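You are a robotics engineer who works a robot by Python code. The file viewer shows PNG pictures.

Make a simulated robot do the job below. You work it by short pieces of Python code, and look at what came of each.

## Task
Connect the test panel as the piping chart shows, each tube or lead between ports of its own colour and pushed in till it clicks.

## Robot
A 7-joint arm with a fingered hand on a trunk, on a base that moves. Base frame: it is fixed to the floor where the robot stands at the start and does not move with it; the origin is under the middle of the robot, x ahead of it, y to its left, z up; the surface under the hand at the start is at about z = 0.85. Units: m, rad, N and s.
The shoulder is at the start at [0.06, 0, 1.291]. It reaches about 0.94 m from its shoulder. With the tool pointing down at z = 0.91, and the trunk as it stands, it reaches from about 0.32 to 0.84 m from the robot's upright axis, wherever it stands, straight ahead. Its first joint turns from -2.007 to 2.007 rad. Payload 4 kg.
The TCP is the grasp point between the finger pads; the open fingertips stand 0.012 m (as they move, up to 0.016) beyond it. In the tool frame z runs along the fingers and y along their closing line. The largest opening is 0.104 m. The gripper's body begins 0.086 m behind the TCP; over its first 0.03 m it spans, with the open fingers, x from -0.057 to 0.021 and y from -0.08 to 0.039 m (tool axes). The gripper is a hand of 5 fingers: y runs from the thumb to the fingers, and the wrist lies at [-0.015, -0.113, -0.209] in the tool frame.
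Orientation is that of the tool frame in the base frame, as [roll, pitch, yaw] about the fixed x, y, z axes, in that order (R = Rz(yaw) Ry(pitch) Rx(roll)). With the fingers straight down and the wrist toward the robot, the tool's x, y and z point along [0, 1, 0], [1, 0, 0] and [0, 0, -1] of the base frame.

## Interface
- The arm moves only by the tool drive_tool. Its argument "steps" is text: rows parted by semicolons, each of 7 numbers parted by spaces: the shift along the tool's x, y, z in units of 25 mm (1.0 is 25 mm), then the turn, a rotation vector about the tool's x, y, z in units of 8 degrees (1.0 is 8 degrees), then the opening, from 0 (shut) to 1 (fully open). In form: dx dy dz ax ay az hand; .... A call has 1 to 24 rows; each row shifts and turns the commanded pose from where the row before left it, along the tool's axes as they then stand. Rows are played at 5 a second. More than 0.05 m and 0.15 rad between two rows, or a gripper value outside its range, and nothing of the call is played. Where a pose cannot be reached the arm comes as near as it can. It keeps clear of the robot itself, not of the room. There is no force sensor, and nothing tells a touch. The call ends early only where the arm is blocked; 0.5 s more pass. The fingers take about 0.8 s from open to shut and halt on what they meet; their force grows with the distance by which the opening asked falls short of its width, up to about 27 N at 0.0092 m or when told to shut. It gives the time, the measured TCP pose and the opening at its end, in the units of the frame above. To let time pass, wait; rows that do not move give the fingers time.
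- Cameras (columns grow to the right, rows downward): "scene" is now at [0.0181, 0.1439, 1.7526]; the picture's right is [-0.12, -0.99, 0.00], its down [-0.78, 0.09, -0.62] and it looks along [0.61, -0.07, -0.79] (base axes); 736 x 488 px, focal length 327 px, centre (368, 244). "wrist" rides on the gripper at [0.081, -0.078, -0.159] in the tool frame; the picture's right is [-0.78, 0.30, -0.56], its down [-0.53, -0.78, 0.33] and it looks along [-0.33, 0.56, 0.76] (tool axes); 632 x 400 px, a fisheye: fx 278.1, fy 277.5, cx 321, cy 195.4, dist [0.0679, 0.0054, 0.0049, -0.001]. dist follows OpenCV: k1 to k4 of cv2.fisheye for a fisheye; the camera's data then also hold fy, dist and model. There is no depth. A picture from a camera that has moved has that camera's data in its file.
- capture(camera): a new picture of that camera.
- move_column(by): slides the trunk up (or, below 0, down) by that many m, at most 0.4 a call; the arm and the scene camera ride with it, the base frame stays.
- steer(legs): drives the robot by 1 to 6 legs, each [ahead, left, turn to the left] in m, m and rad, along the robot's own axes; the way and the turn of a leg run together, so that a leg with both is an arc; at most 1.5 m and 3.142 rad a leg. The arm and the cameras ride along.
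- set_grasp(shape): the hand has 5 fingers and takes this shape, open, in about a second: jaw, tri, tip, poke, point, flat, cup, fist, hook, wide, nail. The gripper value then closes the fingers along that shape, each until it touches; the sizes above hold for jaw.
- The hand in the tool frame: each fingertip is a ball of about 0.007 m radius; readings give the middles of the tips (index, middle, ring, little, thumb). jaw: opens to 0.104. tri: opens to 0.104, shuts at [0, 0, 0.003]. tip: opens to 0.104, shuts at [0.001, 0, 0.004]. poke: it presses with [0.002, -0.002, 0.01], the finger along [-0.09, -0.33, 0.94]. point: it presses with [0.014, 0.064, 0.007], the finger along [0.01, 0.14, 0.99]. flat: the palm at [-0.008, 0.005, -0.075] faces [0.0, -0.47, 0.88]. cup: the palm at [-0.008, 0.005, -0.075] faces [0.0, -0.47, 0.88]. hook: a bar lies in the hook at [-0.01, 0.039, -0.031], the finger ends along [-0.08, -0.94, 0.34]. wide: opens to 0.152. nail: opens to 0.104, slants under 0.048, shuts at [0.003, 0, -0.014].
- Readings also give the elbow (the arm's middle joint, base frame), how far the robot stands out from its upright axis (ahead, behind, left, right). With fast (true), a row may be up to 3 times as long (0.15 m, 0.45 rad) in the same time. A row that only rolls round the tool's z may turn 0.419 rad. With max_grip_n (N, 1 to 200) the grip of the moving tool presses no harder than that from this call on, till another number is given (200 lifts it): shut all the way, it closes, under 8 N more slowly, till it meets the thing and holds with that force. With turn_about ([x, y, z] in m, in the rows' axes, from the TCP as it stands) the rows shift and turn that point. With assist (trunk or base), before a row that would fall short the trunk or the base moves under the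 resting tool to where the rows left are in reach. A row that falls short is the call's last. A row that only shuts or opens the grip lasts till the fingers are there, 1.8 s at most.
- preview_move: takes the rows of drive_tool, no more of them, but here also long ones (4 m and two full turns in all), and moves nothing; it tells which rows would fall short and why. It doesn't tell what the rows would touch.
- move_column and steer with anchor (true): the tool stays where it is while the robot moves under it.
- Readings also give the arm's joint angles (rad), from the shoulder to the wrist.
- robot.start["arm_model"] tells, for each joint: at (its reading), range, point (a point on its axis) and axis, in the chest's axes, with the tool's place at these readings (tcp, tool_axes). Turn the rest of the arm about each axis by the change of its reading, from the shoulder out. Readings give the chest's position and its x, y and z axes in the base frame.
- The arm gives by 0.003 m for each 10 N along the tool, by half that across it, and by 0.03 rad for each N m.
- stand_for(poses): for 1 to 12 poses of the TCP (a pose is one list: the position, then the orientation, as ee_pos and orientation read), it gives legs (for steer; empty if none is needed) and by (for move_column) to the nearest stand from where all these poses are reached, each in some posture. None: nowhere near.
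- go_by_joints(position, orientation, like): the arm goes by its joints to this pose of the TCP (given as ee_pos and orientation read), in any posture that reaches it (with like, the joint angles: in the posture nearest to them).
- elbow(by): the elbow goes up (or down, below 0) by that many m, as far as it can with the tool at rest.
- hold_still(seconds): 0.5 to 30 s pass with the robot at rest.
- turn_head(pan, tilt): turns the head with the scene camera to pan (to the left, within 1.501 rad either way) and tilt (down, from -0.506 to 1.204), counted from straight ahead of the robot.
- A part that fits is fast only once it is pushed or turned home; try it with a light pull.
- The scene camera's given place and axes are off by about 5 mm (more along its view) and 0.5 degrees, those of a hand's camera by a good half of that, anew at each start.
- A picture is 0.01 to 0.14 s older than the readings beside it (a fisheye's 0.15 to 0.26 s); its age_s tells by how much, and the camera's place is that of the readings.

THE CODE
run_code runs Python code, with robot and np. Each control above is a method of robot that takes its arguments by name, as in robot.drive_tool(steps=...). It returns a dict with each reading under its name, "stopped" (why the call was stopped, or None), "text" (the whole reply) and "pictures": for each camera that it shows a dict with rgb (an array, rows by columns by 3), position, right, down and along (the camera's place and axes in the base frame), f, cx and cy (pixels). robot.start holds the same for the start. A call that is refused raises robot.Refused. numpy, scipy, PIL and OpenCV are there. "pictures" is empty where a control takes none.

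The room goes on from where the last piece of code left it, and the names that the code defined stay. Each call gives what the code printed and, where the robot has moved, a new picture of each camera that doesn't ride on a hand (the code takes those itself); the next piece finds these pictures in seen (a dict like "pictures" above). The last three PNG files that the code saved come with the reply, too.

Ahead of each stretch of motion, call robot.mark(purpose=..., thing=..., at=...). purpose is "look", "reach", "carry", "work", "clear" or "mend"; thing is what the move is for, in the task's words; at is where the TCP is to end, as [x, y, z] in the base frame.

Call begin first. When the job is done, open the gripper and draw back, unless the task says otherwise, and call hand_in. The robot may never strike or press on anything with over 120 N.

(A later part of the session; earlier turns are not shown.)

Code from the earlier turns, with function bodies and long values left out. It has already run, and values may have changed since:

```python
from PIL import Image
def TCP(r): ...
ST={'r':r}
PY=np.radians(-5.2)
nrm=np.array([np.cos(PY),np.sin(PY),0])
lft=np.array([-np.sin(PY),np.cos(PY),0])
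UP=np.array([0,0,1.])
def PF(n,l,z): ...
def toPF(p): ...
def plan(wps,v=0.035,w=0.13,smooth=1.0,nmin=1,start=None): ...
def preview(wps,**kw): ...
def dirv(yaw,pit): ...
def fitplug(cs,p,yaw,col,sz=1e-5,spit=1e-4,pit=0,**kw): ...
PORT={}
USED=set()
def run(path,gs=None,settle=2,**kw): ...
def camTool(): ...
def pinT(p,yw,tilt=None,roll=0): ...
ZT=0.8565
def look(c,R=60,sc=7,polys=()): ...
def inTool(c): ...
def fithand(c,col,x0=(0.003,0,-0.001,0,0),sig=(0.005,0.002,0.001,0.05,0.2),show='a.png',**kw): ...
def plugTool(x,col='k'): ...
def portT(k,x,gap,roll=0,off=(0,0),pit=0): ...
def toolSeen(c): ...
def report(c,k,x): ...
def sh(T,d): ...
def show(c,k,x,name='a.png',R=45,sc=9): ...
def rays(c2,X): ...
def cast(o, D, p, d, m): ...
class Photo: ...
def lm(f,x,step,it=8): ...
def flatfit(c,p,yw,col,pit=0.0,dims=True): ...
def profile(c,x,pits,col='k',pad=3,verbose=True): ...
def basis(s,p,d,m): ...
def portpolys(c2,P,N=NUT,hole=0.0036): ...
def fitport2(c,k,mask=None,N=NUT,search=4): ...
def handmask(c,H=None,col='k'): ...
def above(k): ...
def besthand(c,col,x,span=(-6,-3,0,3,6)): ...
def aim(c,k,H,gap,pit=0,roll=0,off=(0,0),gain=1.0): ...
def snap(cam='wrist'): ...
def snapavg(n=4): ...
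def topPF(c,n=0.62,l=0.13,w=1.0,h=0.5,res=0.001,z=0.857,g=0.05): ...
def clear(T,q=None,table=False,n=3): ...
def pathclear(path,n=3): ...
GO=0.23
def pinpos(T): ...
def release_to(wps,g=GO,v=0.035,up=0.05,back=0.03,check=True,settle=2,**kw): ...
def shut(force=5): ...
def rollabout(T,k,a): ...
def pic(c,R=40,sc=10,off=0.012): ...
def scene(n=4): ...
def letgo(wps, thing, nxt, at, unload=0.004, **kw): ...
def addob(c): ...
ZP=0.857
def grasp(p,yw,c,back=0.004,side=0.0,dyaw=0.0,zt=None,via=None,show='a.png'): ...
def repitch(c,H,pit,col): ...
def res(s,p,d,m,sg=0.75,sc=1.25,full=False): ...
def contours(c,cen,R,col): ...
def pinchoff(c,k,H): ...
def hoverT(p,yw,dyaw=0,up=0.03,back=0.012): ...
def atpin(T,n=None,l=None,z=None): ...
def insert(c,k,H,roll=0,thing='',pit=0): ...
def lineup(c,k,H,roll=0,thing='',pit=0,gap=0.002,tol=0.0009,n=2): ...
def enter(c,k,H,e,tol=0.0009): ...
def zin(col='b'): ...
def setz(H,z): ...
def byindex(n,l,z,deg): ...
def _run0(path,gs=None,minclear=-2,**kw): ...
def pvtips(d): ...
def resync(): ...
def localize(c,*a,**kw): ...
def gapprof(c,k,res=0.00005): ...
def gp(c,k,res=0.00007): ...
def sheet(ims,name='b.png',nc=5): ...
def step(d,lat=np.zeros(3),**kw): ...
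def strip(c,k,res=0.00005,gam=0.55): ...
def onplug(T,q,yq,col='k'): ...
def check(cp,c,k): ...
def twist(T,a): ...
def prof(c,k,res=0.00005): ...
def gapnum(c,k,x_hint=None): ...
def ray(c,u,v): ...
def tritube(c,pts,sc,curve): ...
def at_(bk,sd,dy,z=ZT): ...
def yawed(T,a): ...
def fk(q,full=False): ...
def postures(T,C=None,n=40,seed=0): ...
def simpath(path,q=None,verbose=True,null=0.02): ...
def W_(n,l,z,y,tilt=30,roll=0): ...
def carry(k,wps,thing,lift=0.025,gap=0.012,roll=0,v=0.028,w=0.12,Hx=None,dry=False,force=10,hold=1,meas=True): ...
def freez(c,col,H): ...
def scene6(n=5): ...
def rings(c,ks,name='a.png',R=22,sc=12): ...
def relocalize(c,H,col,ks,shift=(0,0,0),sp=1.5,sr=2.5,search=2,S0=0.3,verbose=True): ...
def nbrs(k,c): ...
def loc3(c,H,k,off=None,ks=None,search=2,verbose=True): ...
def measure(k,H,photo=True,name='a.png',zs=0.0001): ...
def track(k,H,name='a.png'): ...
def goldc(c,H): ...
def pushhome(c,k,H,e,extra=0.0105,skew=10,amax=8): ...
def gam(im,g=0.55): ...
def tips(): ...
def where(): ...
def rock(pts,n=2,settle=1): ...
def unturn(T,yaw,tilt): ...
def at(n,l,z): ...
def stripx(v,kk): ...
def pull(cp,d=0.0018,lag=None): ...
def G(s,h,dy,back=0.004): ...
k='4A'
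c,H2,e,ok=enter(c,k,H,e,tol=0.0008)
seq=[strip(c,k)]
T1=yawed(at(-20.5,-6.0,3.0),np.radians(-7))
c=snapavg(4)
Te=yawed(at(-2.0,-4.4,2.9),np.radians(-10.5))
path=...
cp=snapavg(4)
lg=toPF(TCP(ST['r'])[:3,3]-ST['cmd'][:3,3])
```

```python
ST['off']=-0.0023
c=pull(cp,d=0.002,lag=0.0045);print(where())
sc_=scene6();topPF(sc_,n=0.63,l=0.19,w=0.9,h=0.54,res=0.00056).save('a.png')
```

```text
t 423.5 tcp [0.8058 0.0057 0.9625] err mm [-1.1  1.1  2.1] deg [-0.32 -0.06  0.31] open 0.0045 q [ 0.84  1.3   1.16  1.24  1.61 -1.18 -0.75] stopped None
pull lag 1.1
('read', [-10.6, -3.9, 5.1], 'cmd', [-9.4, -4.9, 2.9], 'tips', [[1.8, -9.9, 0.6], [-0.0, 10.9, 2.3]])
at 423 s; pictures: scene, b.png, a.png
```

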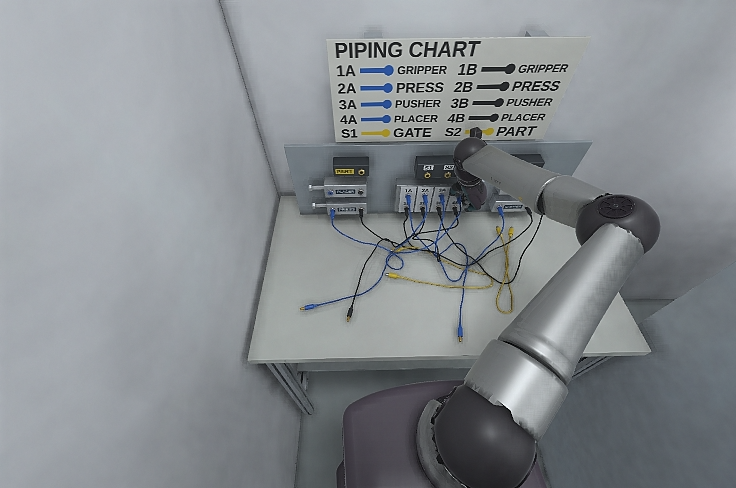

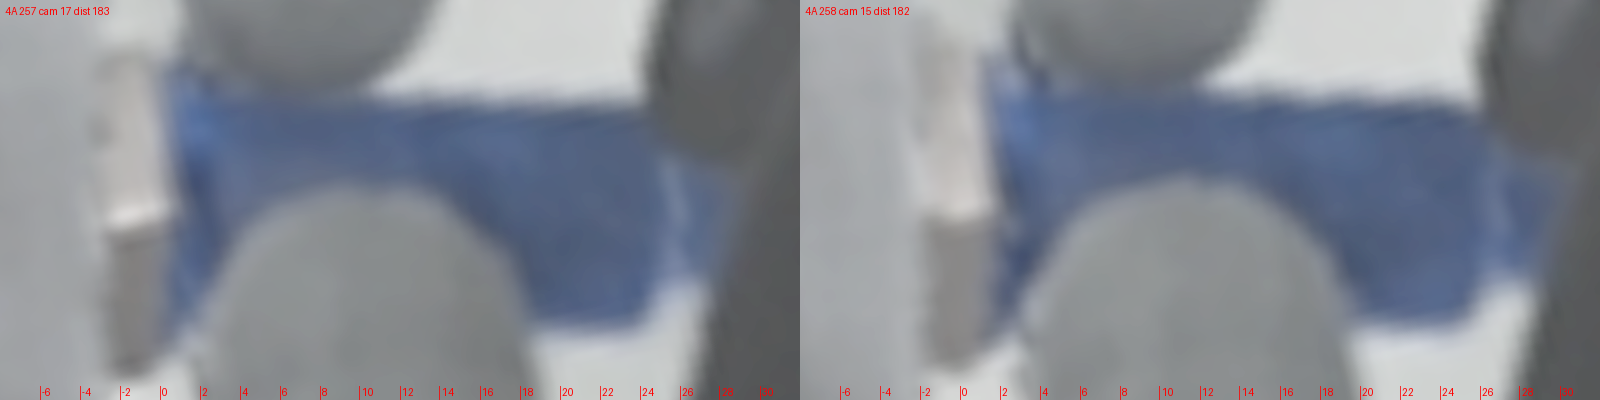

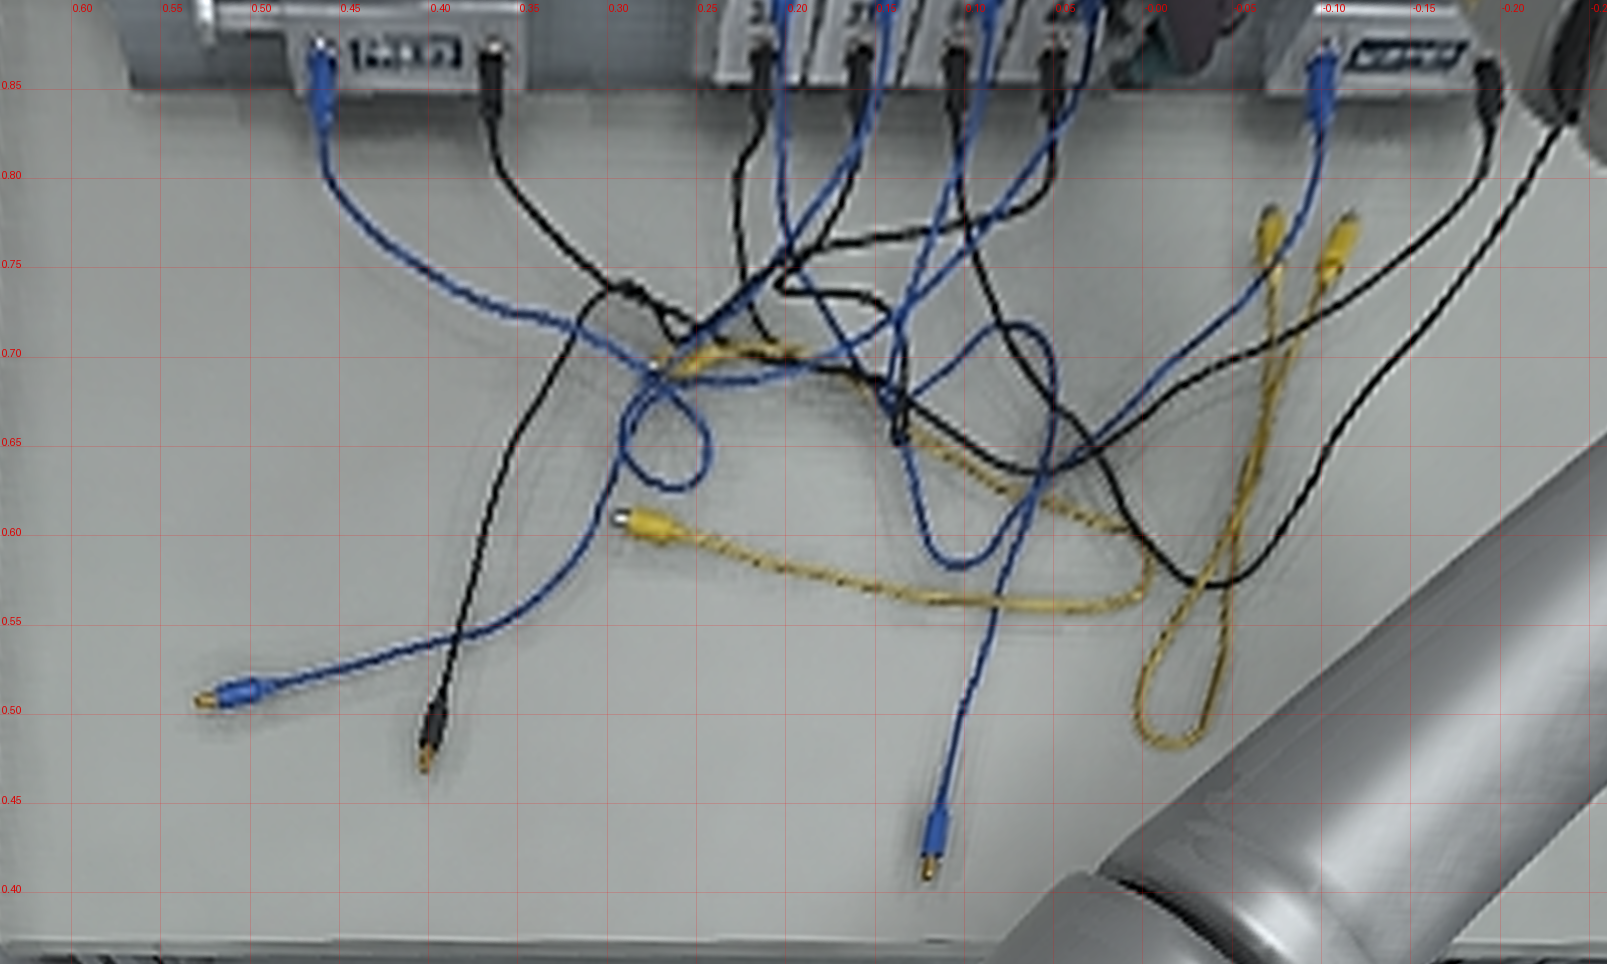

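```python
USED.add('4A')
p=PF(0.494,0.398,ZP);yw=PY+np.radians(172)
Th=hoverT(p,yw,np.radians(-3),0.03,0.02)
W=[W_(0.68,0.12,1.03,20,roll=10),W_(0.60,0.25,1.01,80),W_(0.535,0.365,0.945,140),Th]
print(preview([sh(ST['cmd'],-0.04*nrm+0.04*UP)]+W).split('fingertips')[0])
r=letgo(W,'blue plug in 4A','free black plug of the PLACER tube',hoverT(p,yw,0,0,0)[:3,3],up=0.04,back=0.04,unload=0.0015,w=0.14,v=0.038)
c=snapavg(3);p,yw,_=fitplug([c],p,yw,'k',gates=(8,6,3,2,1.2));print(toPF(p),np.degrees(yw-PY))
Image.fromarray(c['rgb']).resize((1580,1000),Image.LANCZOS).save('b.png')
```

```text
every row is in reach

clear [(14, 'valve', 'tIP', 0), (19, 'S', 'tMCP', 0), (19, 'chart', 'cam', 0)] 26
t 425.2 tcp [0.8072 0.0053 0.9607] err mm [-1.2  0.8  0.3] deg [-0.31  0.12  0.18] open 0.0214 q [ 0.83  1.31  1.15  1.24  1.61 -1.18 -0.75] stopped None
t 432.3 tcp [0.5446 0.3507 0.8724] err mm [-0.1 -0.2 -1. ] deg [ 0.11  0.29 -0.25] open 0.0238 q [ 0.45  1.19  0.62  1.67  0.25  0.73 -1.41] stopped None
plug [0.5265 0.3536 0.857 ] yaw 160.9 pitch 0.0 sd mm [0.1  0.06 0.01] deg [0.2 0. ] [(82, 217)]
[0.4944 0.3973 0.857 ] 165.78382879380774
at 432 s; pictures: scene, a.png, b.png
```

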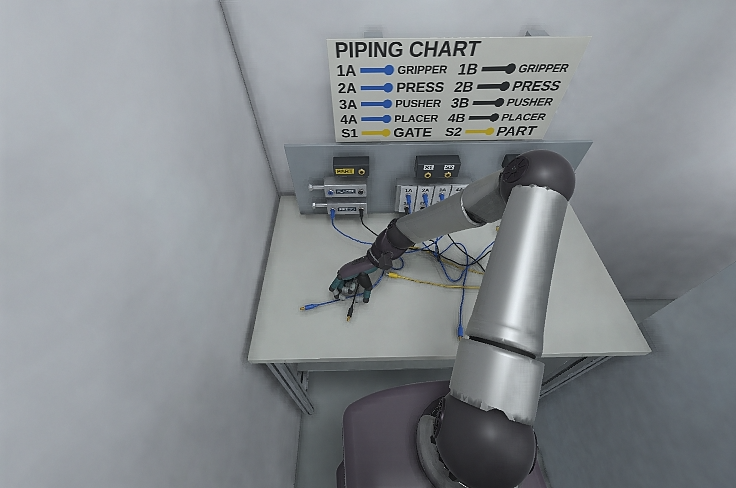

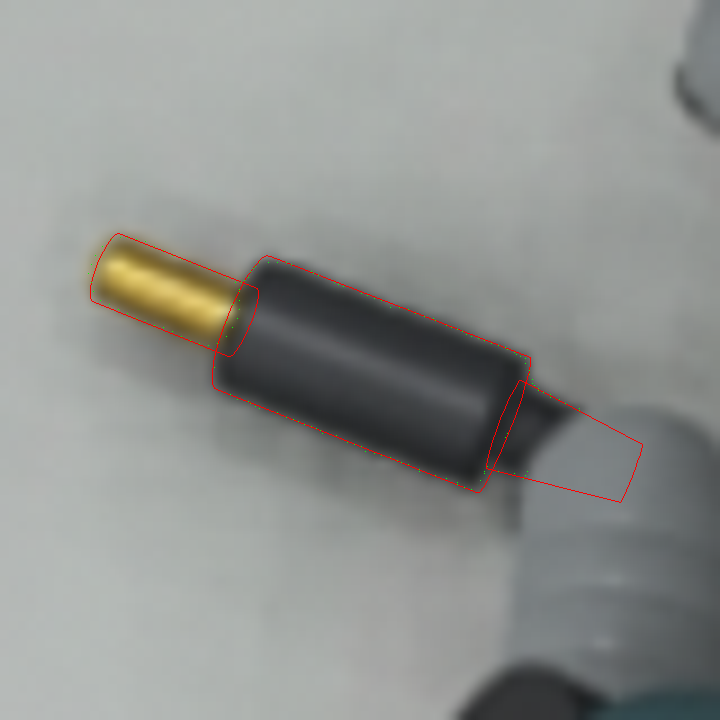

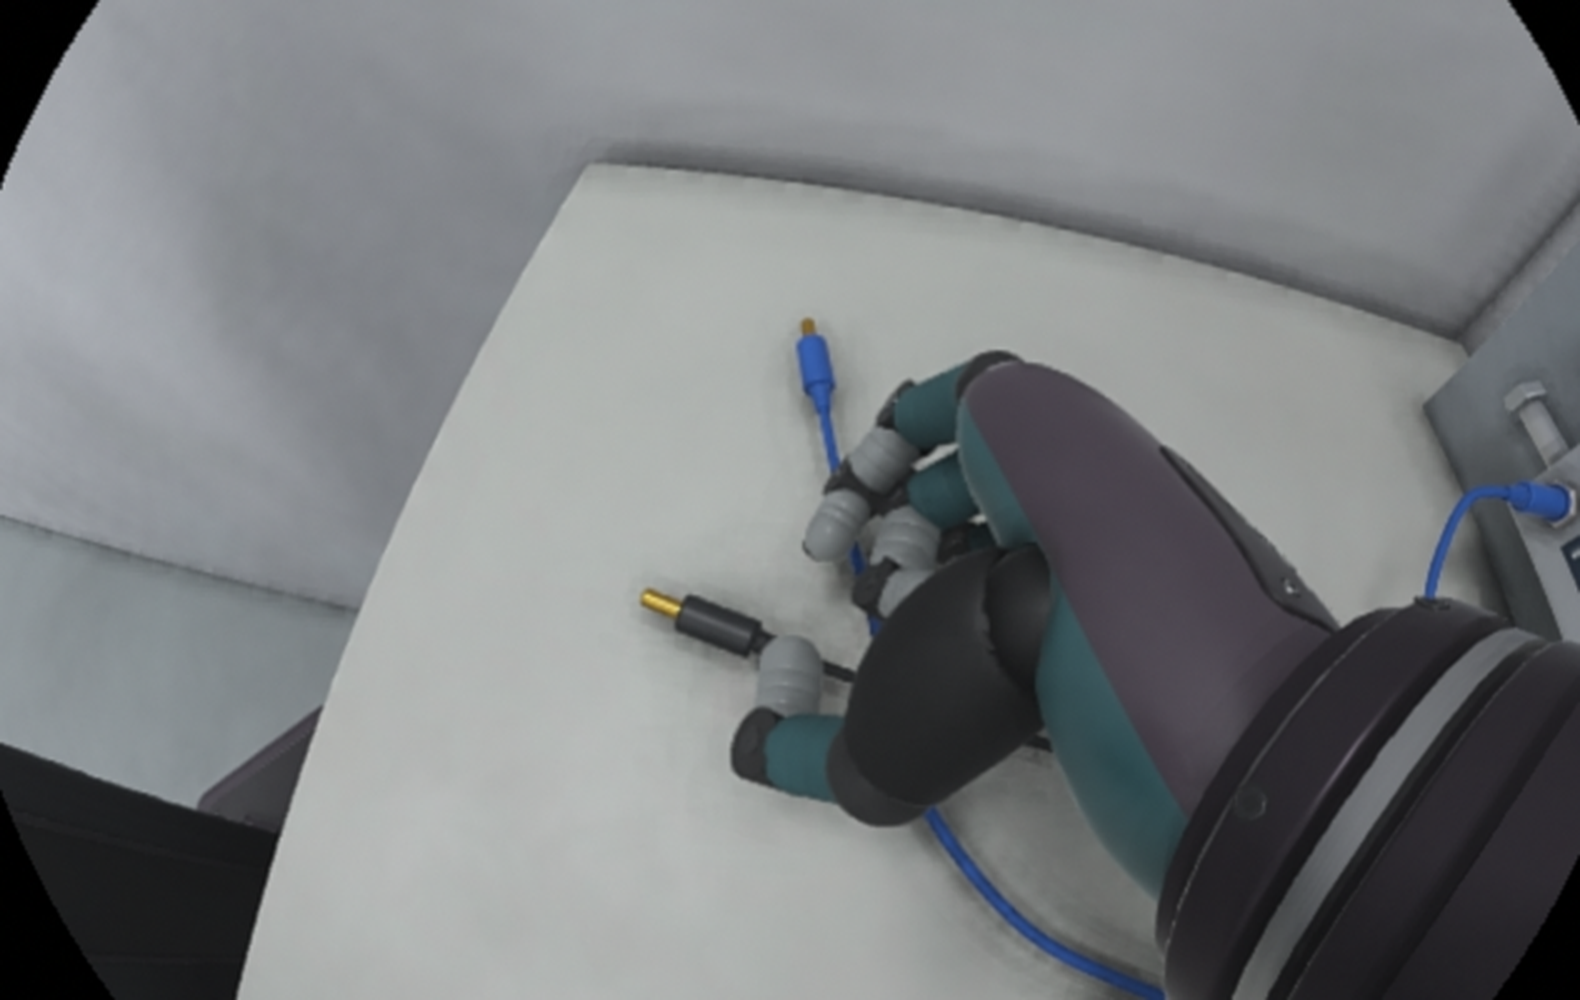

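```python
Tg,c1=grasp(p,yw,c,dyaw=np.radians(-4),side=0.001,zt=ZT-0.0012,back=0.0045,show='b.png')
c1=snapavg(3);x=fithand(c1,'k',x0=(0.004,0.001,-0.001,0.05,0),sig=(0.005,0.003,0.003,0.2,0.1),gates=(6,3,2,1.2),show=None)
```

```text
clear [(139, 'plug1A', 'w3', 0), (154, 'plug2A', 'w3', 0), (164, 'plug1B', 'w3', 0)]
t 433.5 tcp [0.525  0.3546 0.8456] err mm [0.5 1.4 3.4] deg [-0.03 -0.27  0.12] open 0.0241 q [ 0.51  1.25  0.63  1.77  0.29  0.55 -1.44] stopped None
pinch z 0.8587 [0.0025, 0.0199, -0.0132] [0.0024, -0.02, -0.0149]
in hand mm [ 6.7  1.4 -1.7] yaw,pitch [4.4 1.1] sd [0.2 0.4 0.8] [0.9 1.9] tip [30.5  3.2 -1.2] [(98, 222)] tips [[0.8, -20.4, -0.4], [-0.1, 19.5, 1.0]]
at 434 s; pictures: scene, b.png
```

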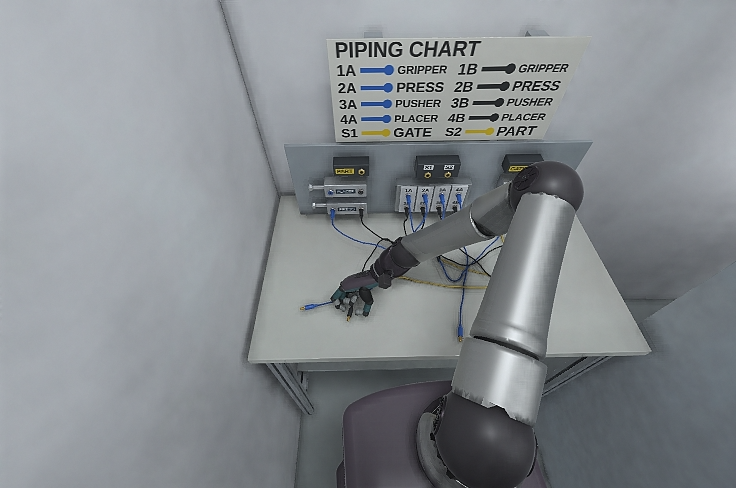

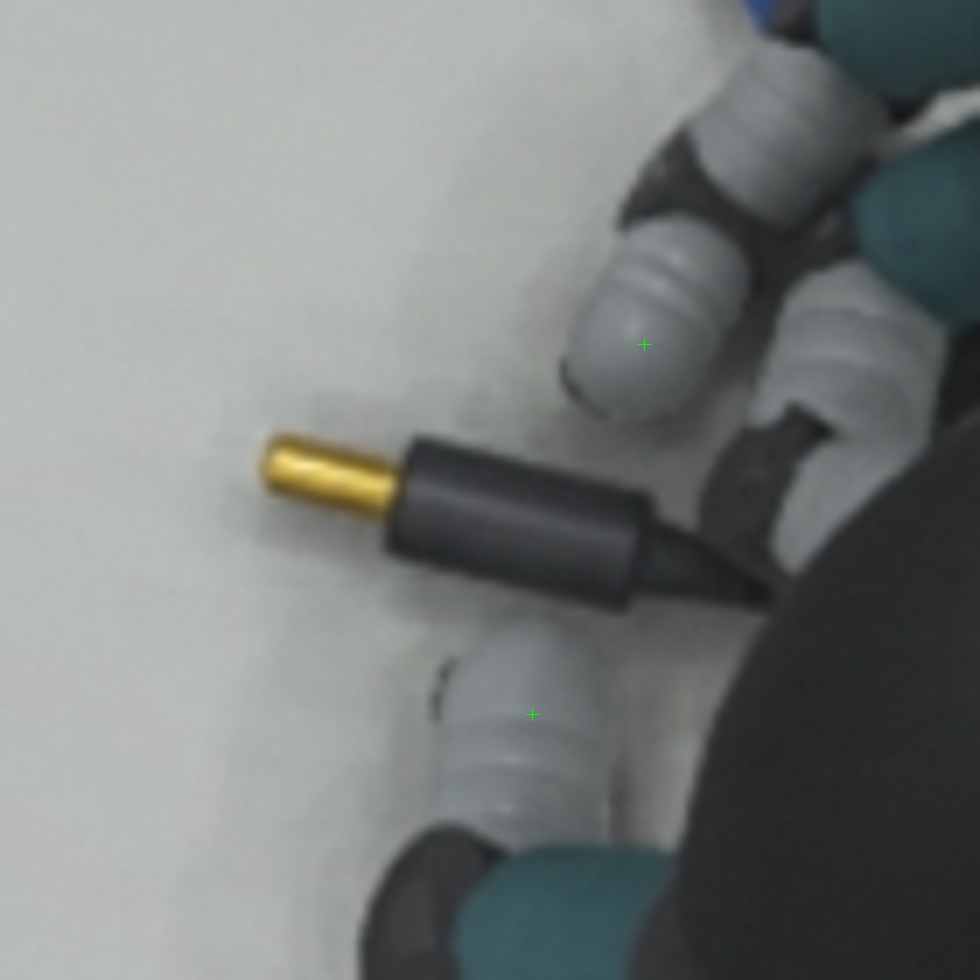

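```python
run([sh(ST['cmd'],-0.002*UP+0.0018*dirv(yw,0))],settle=1);c2=snapavg(3);print('pinch z %.4f'%pinpos(TCP(ST['r']))[2])
x=fithand(c2,'k',x0=(0.004,0.001,-0.001,0.05,0),sig=(0.005,0.003,0.003,0.2,0.1),gates=(6,3,2,1.2))
```

```text
t 434.5 tcp [0.5249 0.3545 0.8451] err mm [2.1 0.7 4.9] deg [-0.01 -0.47 -0.05] open 0.0246 q [ 0.51  1.24  0.62  1.78  0.31  0.54 -1.47] stopped None
pinch z 0.8583
in hand mm [ 6.7  0.5 -0.5] yaw,pitch [ 2.2 -1.4] sd [0.1 0.4 0.9] [0.7 1.5] tip [30.6  1.5 -1. ] [(99, 246)] tips [[-0.1, -20.3, 0.4], [-0.3, 19.3, 2.3]]
at 434 s; pictures: scene, a.png
```

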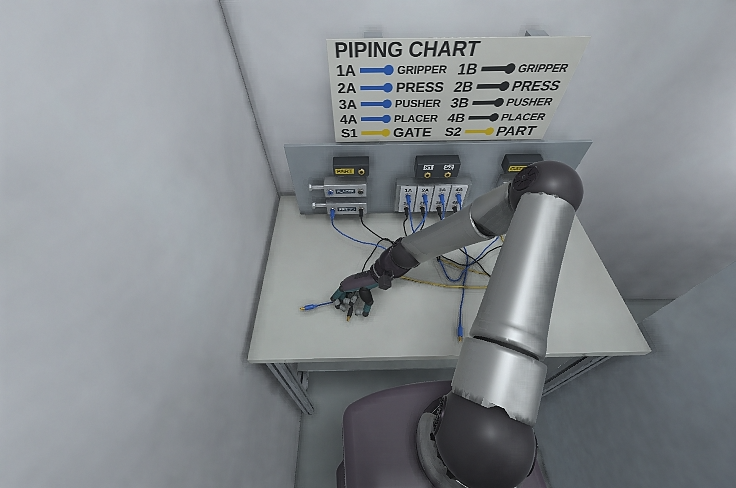

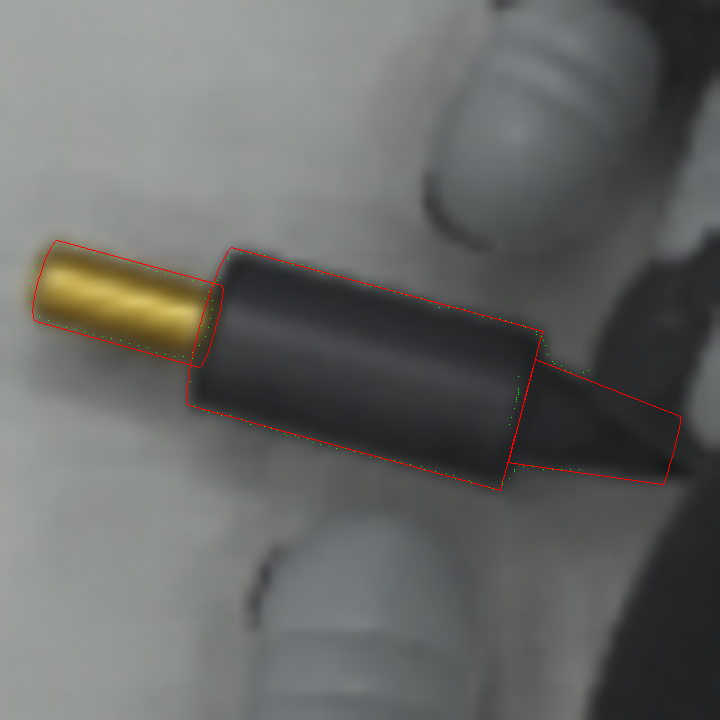

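```python
T1=sh(ST['cmd'],0.0012*UP);run([T1,T1],[GO,0.0],settle=0,max_grip_n=5);print(tips(),pinpos(TCP(ST['r']))[2])
k='PLACb';ROLL=np.radians(3);H=np.array([0.0062,0.0017,-0.0016,np.radians(4),np.radians(5)]);ST.pop('seenoff',None)
wps=[(W_(0,0,0,140),0.51,0.42,0.925),(W_(0,0,0,80),0.565,0.445,0.985),(W_(0,0,0,15,roll=2),0.65,0.39,1.015),(W_(0,0,0,-2,roll=3),0.712,0.366,1.005)]
c,H,e=carry(k,wps,'black plug to PLACER',lift=0.027,Hx=H,roll=ROLL,w=0.13,v=0.028,force=11,hold=2)
Image.fromarray(c['rgb']).resize((1264,800),Image.LANCZOS).save('b.png')
```

```text
t 435.4 tcp [0.5232 0.3552 0.8434] err mm [0.4 1.4 2. ] deg [-0.03 -0.65  0.04] open 0.0111 q [ 0.5   1.24  0.62  1.78  0.32  0.54 -1.47] stopped None
[[0.9, -12.3, 1.0], [0.3, 13.4, 1.7]] 0.8565773219011179
end clear [(11, 'PLAC', 'tIP'), (22, 'PART', 'tMCP'), (29, 'chart', 'cam')]
[(39, 'PLAC', 'tIP', 28), (48, 'PART', 'tMCP', 28), (56, 'chart', 'cam', 28)] 29
every row is in reach

t 443.1 tcp [0.798  0.2969 0.9759] err mm [-1.1  1.1 -1.8] deg [-0.23 -0.05 -0.01] open 0.0051 q [ 0.17  1.36  1.17  1.22  1.32 -1.7  -0.26] stopped None
in hand mm [ 6.7  2.1 -1.6] yaw,pitch [5.1 1.2] sd [0.1 0.1 0.1] [0.9 1.8] tip [30.5  4.2 -1.1] [(99, 172)] tips [[2.9, -8.9, 0.0], [-0.1, 12.2, 1.1]]
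photo {-5: 116.0, -2: 63.0, 1: 18.0, 4: 0.0, 7: 23.0} -> mm [ 6.8  2.2 -1.6] yaw,pitch [6.2 3.8]
loc [ 0.6  0.1  0.8 -0.3 -0.2 -0.6] {'PLACb': ([-0.2, 0.2], 0.39), 'PART': ([0.3, -0.2], 0.68), 'PLACa': ([0.5, -0.4], 0.41)}
tip rel. port (n,l,z) mm [-13.8   2.7  -1.6] dir yaw,pitch [ 2.3 -1. ] seen-cmd [-2.4  1.3 -1.2] [-0.14 -0.09  0.02]
at 443 s; pictures: scene, a.png, b.png
```

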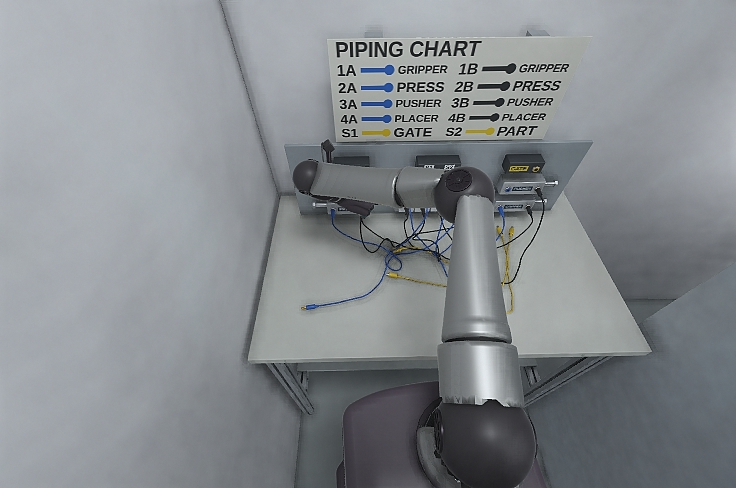

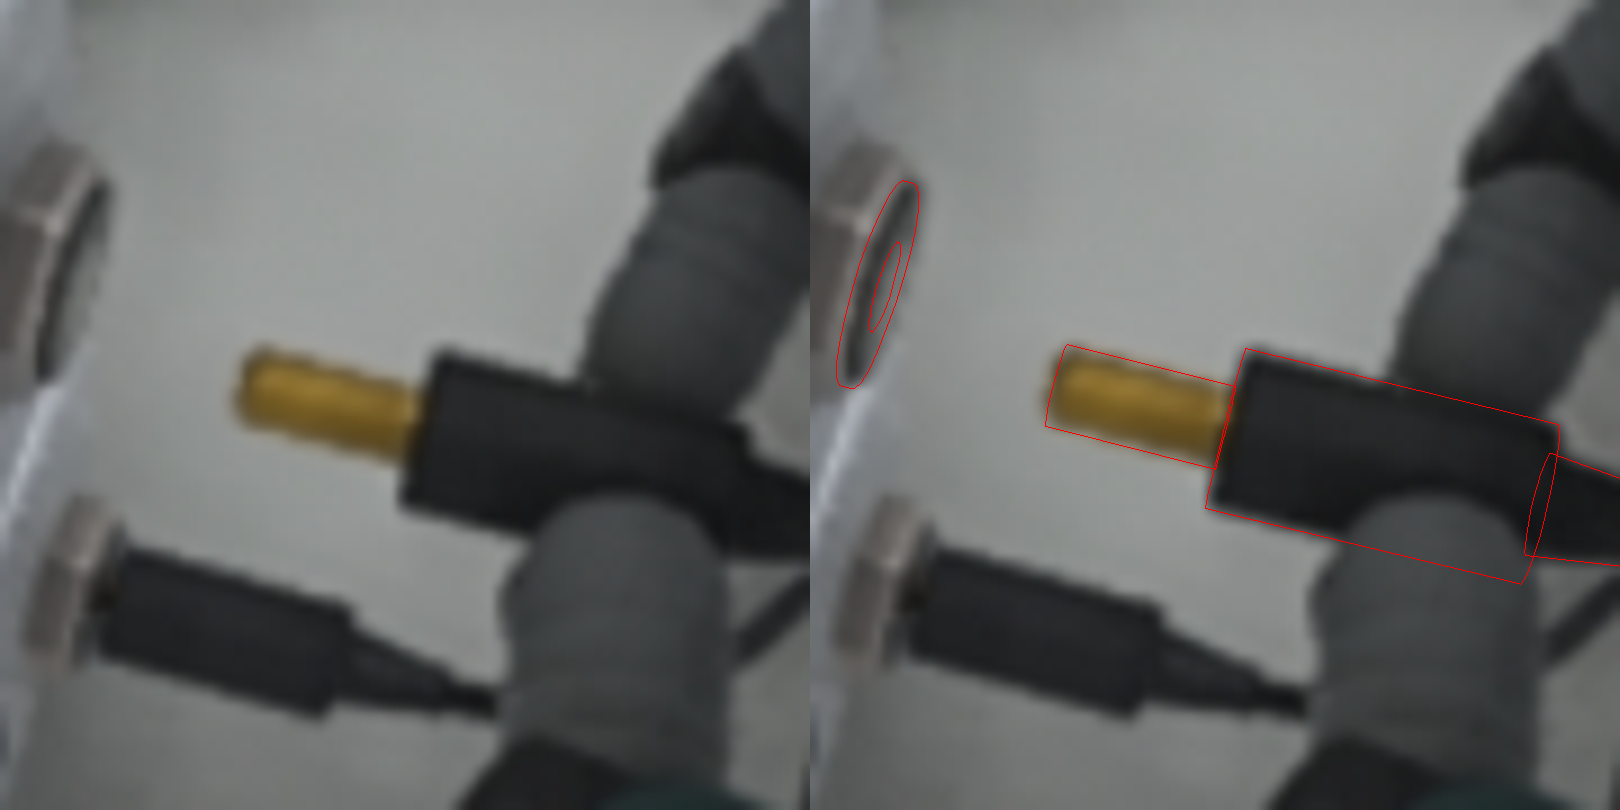

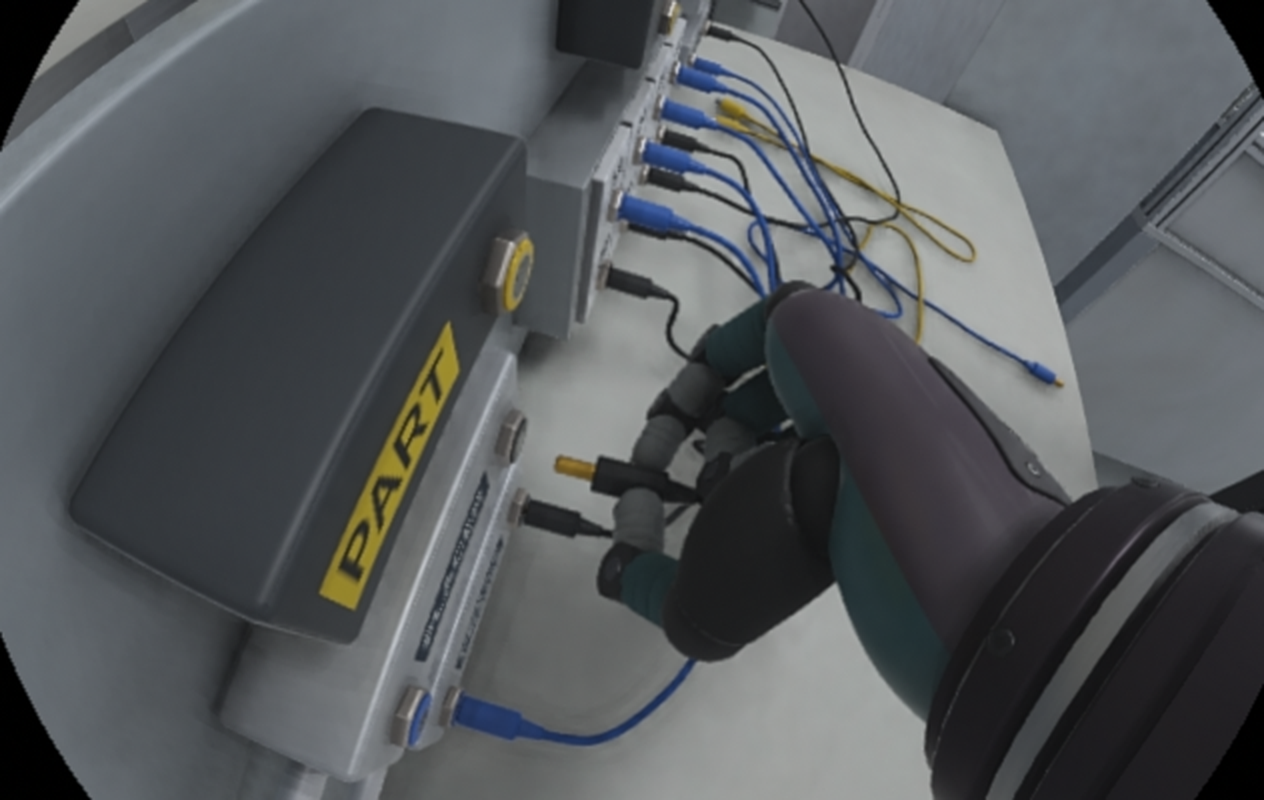

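```python
c,H,e=lineup(c,k,H,ROLL,'black plug into PLACER',pit=np.radians(-0.5),gap=0.0005)
```

```text
clear [(11, 'PLAC', 'tIP'), (21, 'PART', 'tMCP'), (28, 'chart', 'cam')]
t 444.8 tcp [0.8096 0.294  0.9771] err mm [-0.2  0.9 -1.9] deg [-0.19  0.09  0.11] open 0.0055 q [ 0.14  1.37  1.16  1.14  1.33 -1.71 -0.27] stopped None
in hand mm [ 6.5  2.1 -1.6] yaw,pitch [ 3.7 -2.1] sd [0.1 0.1 0.1] [0.8 1.7] tip [30.4  3.6 -2.5] [(98, 163)] tips [[2.9, -8.9, 0.0], [-0.1, 12.2, 1.1]]
photo {-2: 29.0, 1: 14.0, 4: 0.0, 7: 25.0, 10: 66.0} -> mm [ 6.8  2.1 -1.6] yaw,pitch [6.5 3.3]
loc [-0.2 -0.  -0.1 -1.  -1.6 -0.8] {'PLACb': ([-0.2, 0.3], 0.36), 'PART': ([0.2, -0.4], 0.6), 'PLACa': ([0.3, -0.2], 0.6)}
tip rel. port (n,l,z) mm [-1.6  0.7 -0.4] dir yaw,pitch [ 0.4 -1. ] seen-cmd [-1.1  1.9 -1.3] [-0.05 -0.02  0.14]
at 445 s; pictures: scene, a.png
```

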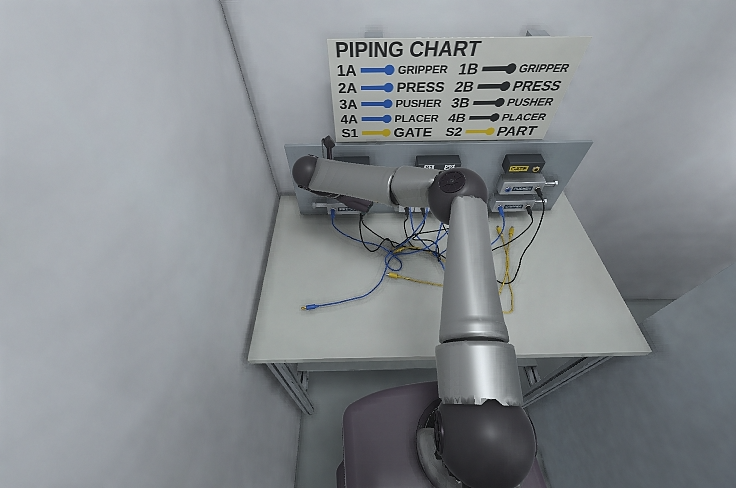

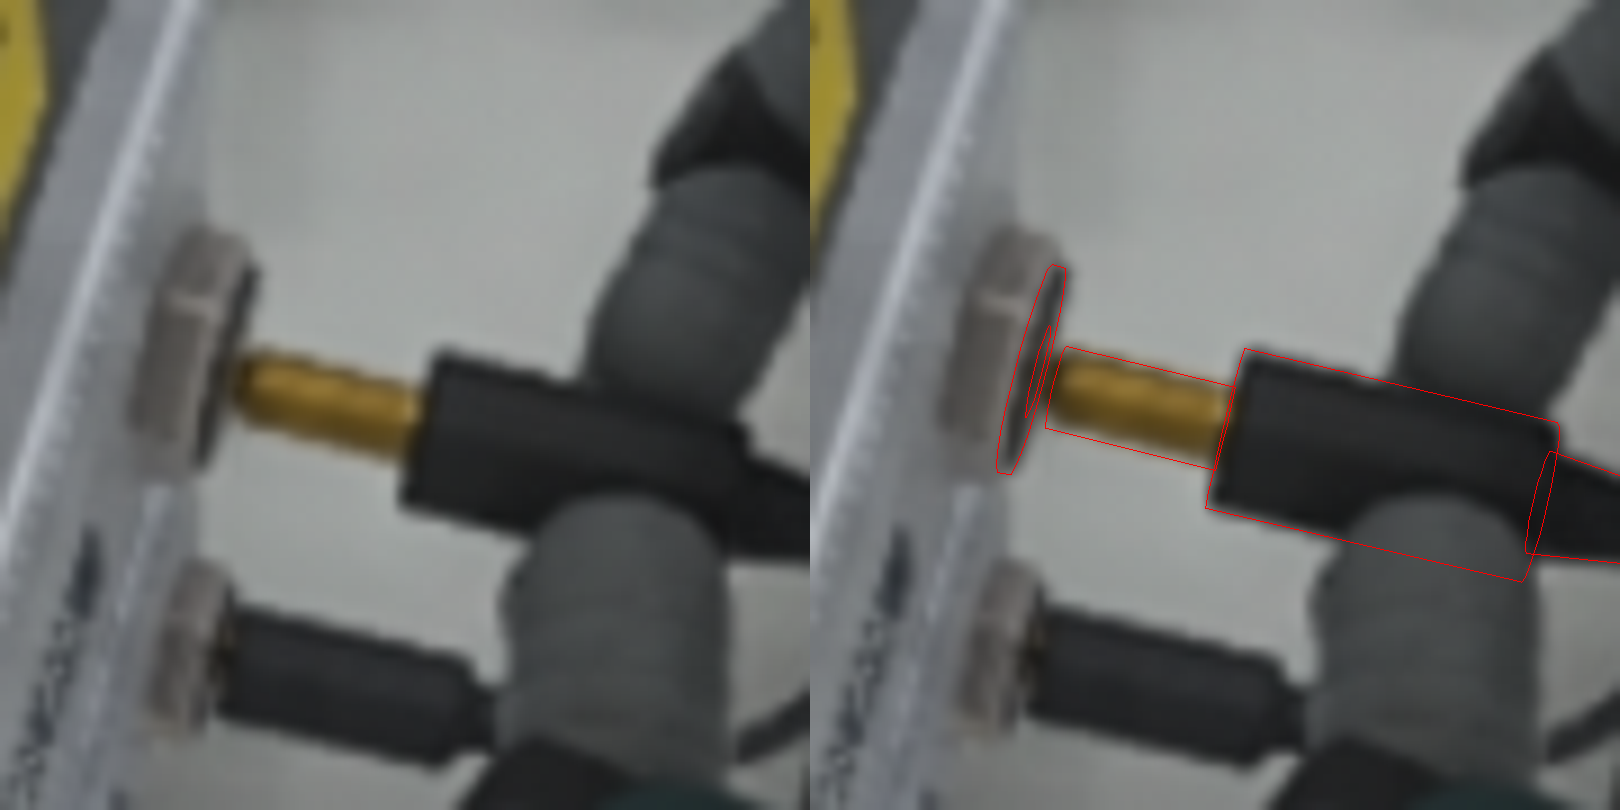

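```python
T1=sh(ST['cmd'],-0.0008*lft+0.0004*UP)
run([T1,T1]+plan([sh(T1,0.0052*nrm)],v=0.002,start=T1))
c,H2,e=track(k,H,'b.png');print(np.round(pinchoff(c,k,H2)*1000,1),where());strip(c,k).save('a.png')
```

```text
t 446.6 tcp [0.8124 0.2925 0.9794] err mm [-2.5  0.6 -0. ] deg [-0.19  0.09  0.11] open 0.0057 q [ 0.14  1.37  1.16  1.13  1.33 -1.7  -0.28] stopped None
in hand mm [ 4.8  2.  -1.6] yaw,pitch [7.1 3.3] sd [0.1 0.1 0.1] [0.3 0.2] tip [28.5  5.  -0.2] [(90, 170)] tips [[2.9, -8.9, 0.0], [-0.7, 12.6, 0.5]]
loc [ 1.5 -0.1 -0.5 -1.3  0.2 -1.5] {'PLACb': ([-0.2, 0.2], 0.34), 'PART': ([0.3, -1.0], 0.58), 'PLACa': ([0.5, 0.0], 0.57)}
tip rel. port (n,l,z) mm [-0.8 -0.4  1.5] dir yaw,pitch [ 1.  -1.1] seen-cmd [-3.6  1.3  0.1] [-0.05  0.09  0.13]
[-30.1  -0.9   2. ] ('read', [-29.1, -3.2, 3.7], 'cmd', [-26.5, -3.7, 3.8], 'tips', [[2.9, -8.9, 0.0], [-0.7, 12.6, 0.5]])
at 447 s; pictures: scene, b.png, a.png
```

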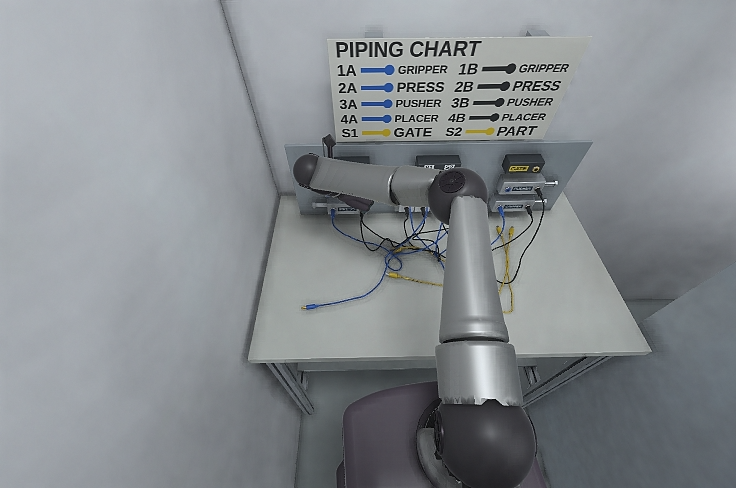

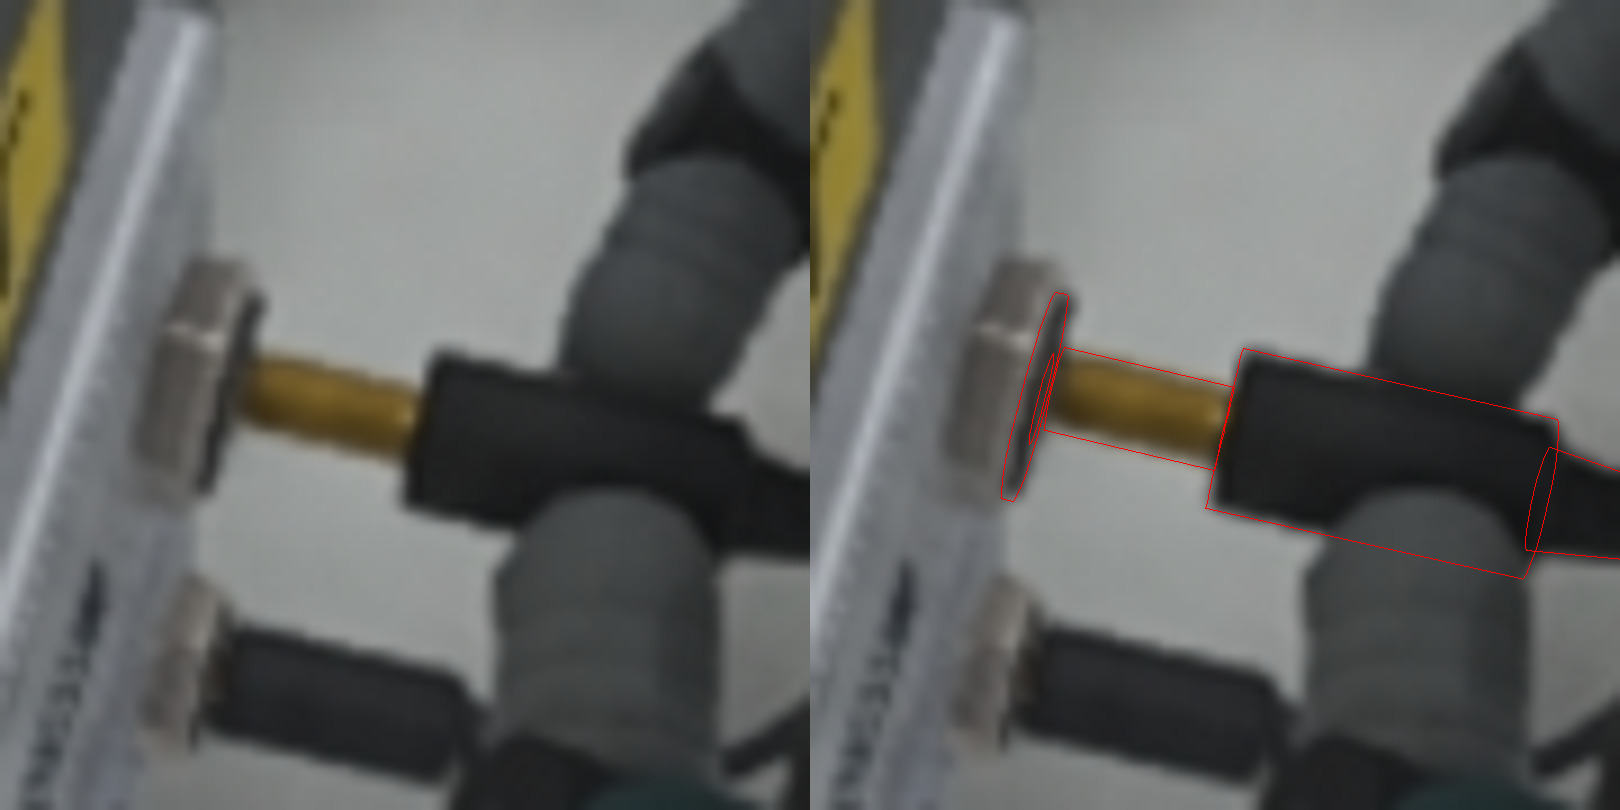

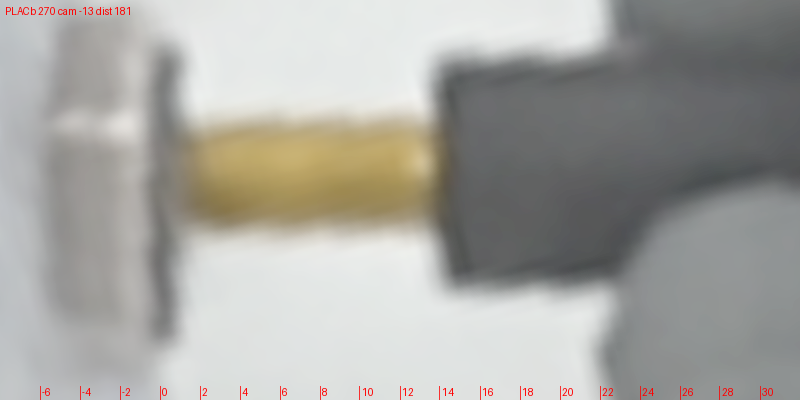

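```python
robot.mark(purpose='mend',thing='black plug into PLACER',at=sh(ST['cmd'],0.012*nrm)[:3,3].tolist())
Ts=ST['cmd'];run([sh(Ts,-0.0026*nrm),sh(Ts,PF(-0.0026,0.0006,-0.0019))])
c,H2,e=track(k,H2,'b.png');print(np.round(pinchoff(c,k,H2)*1000,1),where())
```

```text
t 448.0 tcp [0.8106 0.2923 0.9775] err mm [-1.8 -0.4 -0. ] deg [-0.17 -0.03  0.19] open 0.0054 q [ 0.14  1.37  1.16  1.13  1.32 -1.7  -0.27] stopped None
in hand mm [ 5.4  2.  -1.6] yaw,pitch [4.9 3.2] sd [0.1 0.1 0.1] [0.3 0.2] tip [29.1  4.  -0.2] [(97, 162)] tips [[1.9, -9.0, 0.7], [0.0, 12.4, 0.9]]
loc [-0.7 -0.3  0.2 -0.3 -1.8 -0.9] {'PLACb': ([-0.2, 0.2], 0.31), 'PART': ([0.0, -0.4], 0.58), 'PLACa': ([0.4, -0.3], 0.56)}
tip rel. port (n,l,z) mm [-1.2 -1.4 -0.7] dir yaw,pitch [-1.1 -1. ] seen-cmd [-1.8  0.7 -0.2] [-0.06 -0.09  0.21]
[-30.9  -0.8  -0.1] ('read', [-30.9, -3.6, 1.8], 'cmd', [-29.1, -3.1, 1.9], 'tips', [[1.9, -9.0, 0.7], [0.0, 12.4, 0.9]])
at 448 s; pictures: scene, b.png
```

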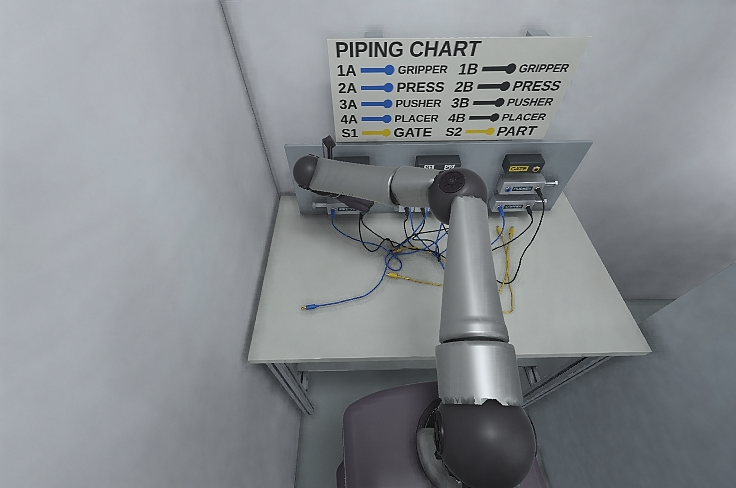

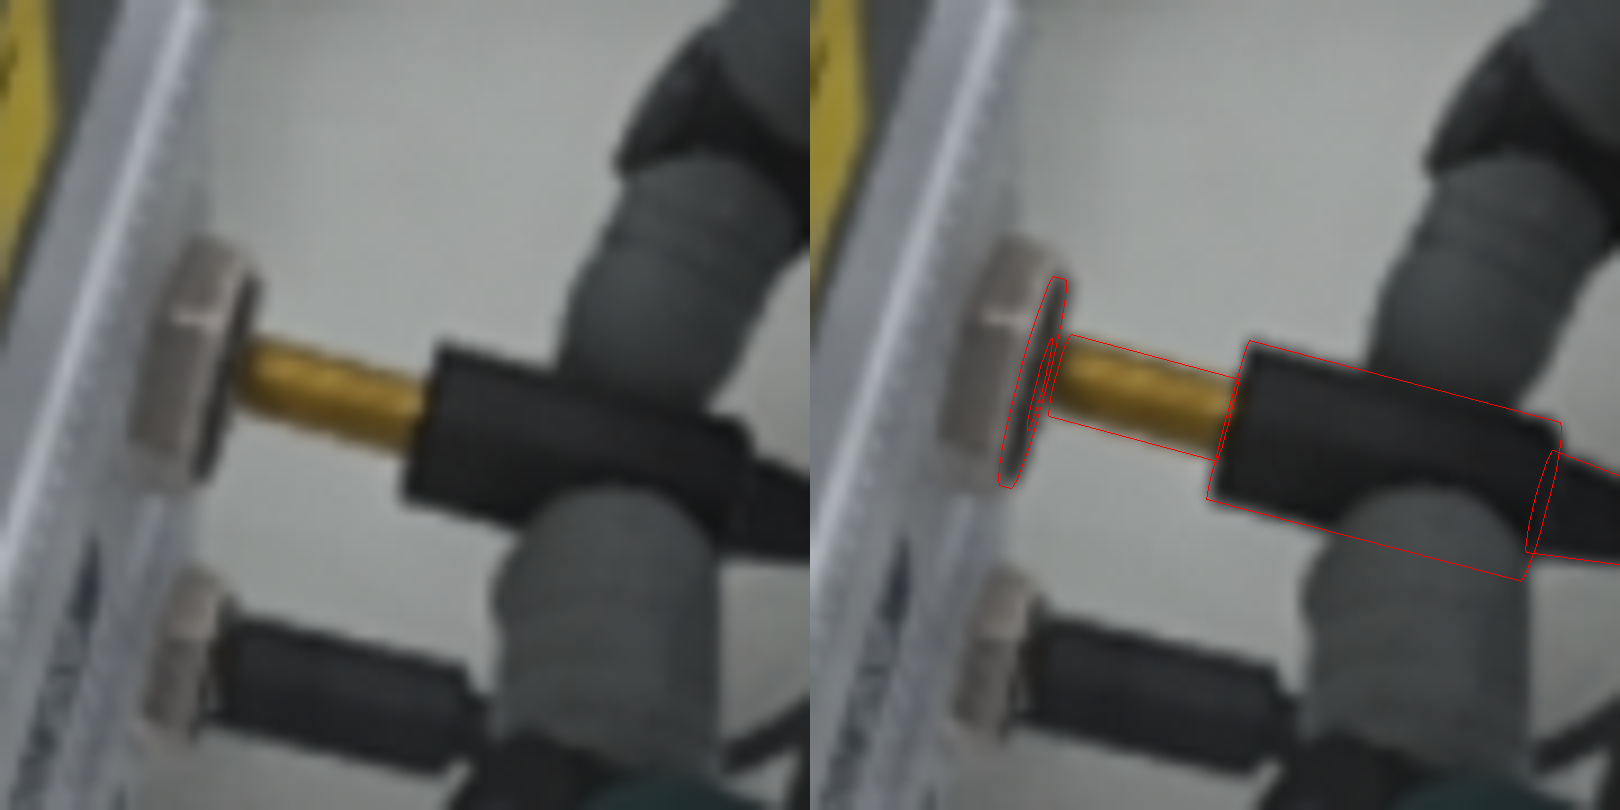

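```python
x=besthand(c,'k',H2,span=(-2,0,2,4,6,8));x=setz(x,-0.0016+0.004*np.sin(x[4]-H2[4]));e=report(c,k,x)
Ts=ST['cmd'];run([sh(Ts,-0.0022*nrm),sh(Ts,PF(-0.0018,-e[1],-e[2]))])
c,H,e=measure(k,x);print(where())
```

```text
photo {1: 4.0, 3: 0.0, 5: 0.0, 7: 24.0, 9: 48.0, 11: 76.0} -> mm [ 5.3  1.9 -1.6] yaw,pitch [5.4 3.4]
tip rel. port (n,l,z) mm [-1.2 -1.2 -0.6] dir yaw,pitch [-0.6 -0.8] seen-cmd [-1.8  0.7 -0.2] [-0.06 -0.09  0.21]
t 449.0 tcp [0.8092 0.2959 0.9775] err mm [-1.5  1.8 -0.6] deg [-0.2   0.03  0.05] open 0.0058 q [ 0.14  1.37  1.16  1.14  1.33 -1.71 -0.26] stopped None
in hand mm [ 5.6  2.1 -1.6] yaw,pitch [ 0.8 -2.2] sd [0.1 0.1 0.1] [0.7 1.3] tip [29.4  2.4 -2.5] [(94, 176)] tips [[1.3, -9.9, 0.5], [0.0, 12.4, 0.9]]
photo {-2: 38.0, 1: 4.0, 4: 0.0, 7: 14.0, 10: 62.0} -> mm [ 5.9  2.1 -1.6] yaw,pitch [3.8 3.3]
loc [ 0.7 -0.3 -0.8 -1.  -0.9 -1.1] {'PLACb': ([-0.2, 0.2], 0.38), 'PART': ([0.3, -0.6], 0.57), 'PLACa': ([0.4, 0.1], 0.56)}
tip rel. port (n,l,z) mm [-2.7  0.3  0.6] dir yaw,pitch [-2.3 -1.1] seen-cmd [-2.1  1.6  0.6] [-0.06  0.01  0.11]
('read', [-32.6, -0.1, 1.8], 'cmd', [-30.9, -1.9, 2.4], 'tips', [[1.3, -9.9, 0.5], [0.0, 12.4, 0.9]])
at 449 s; pictures: scene, a.png
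```

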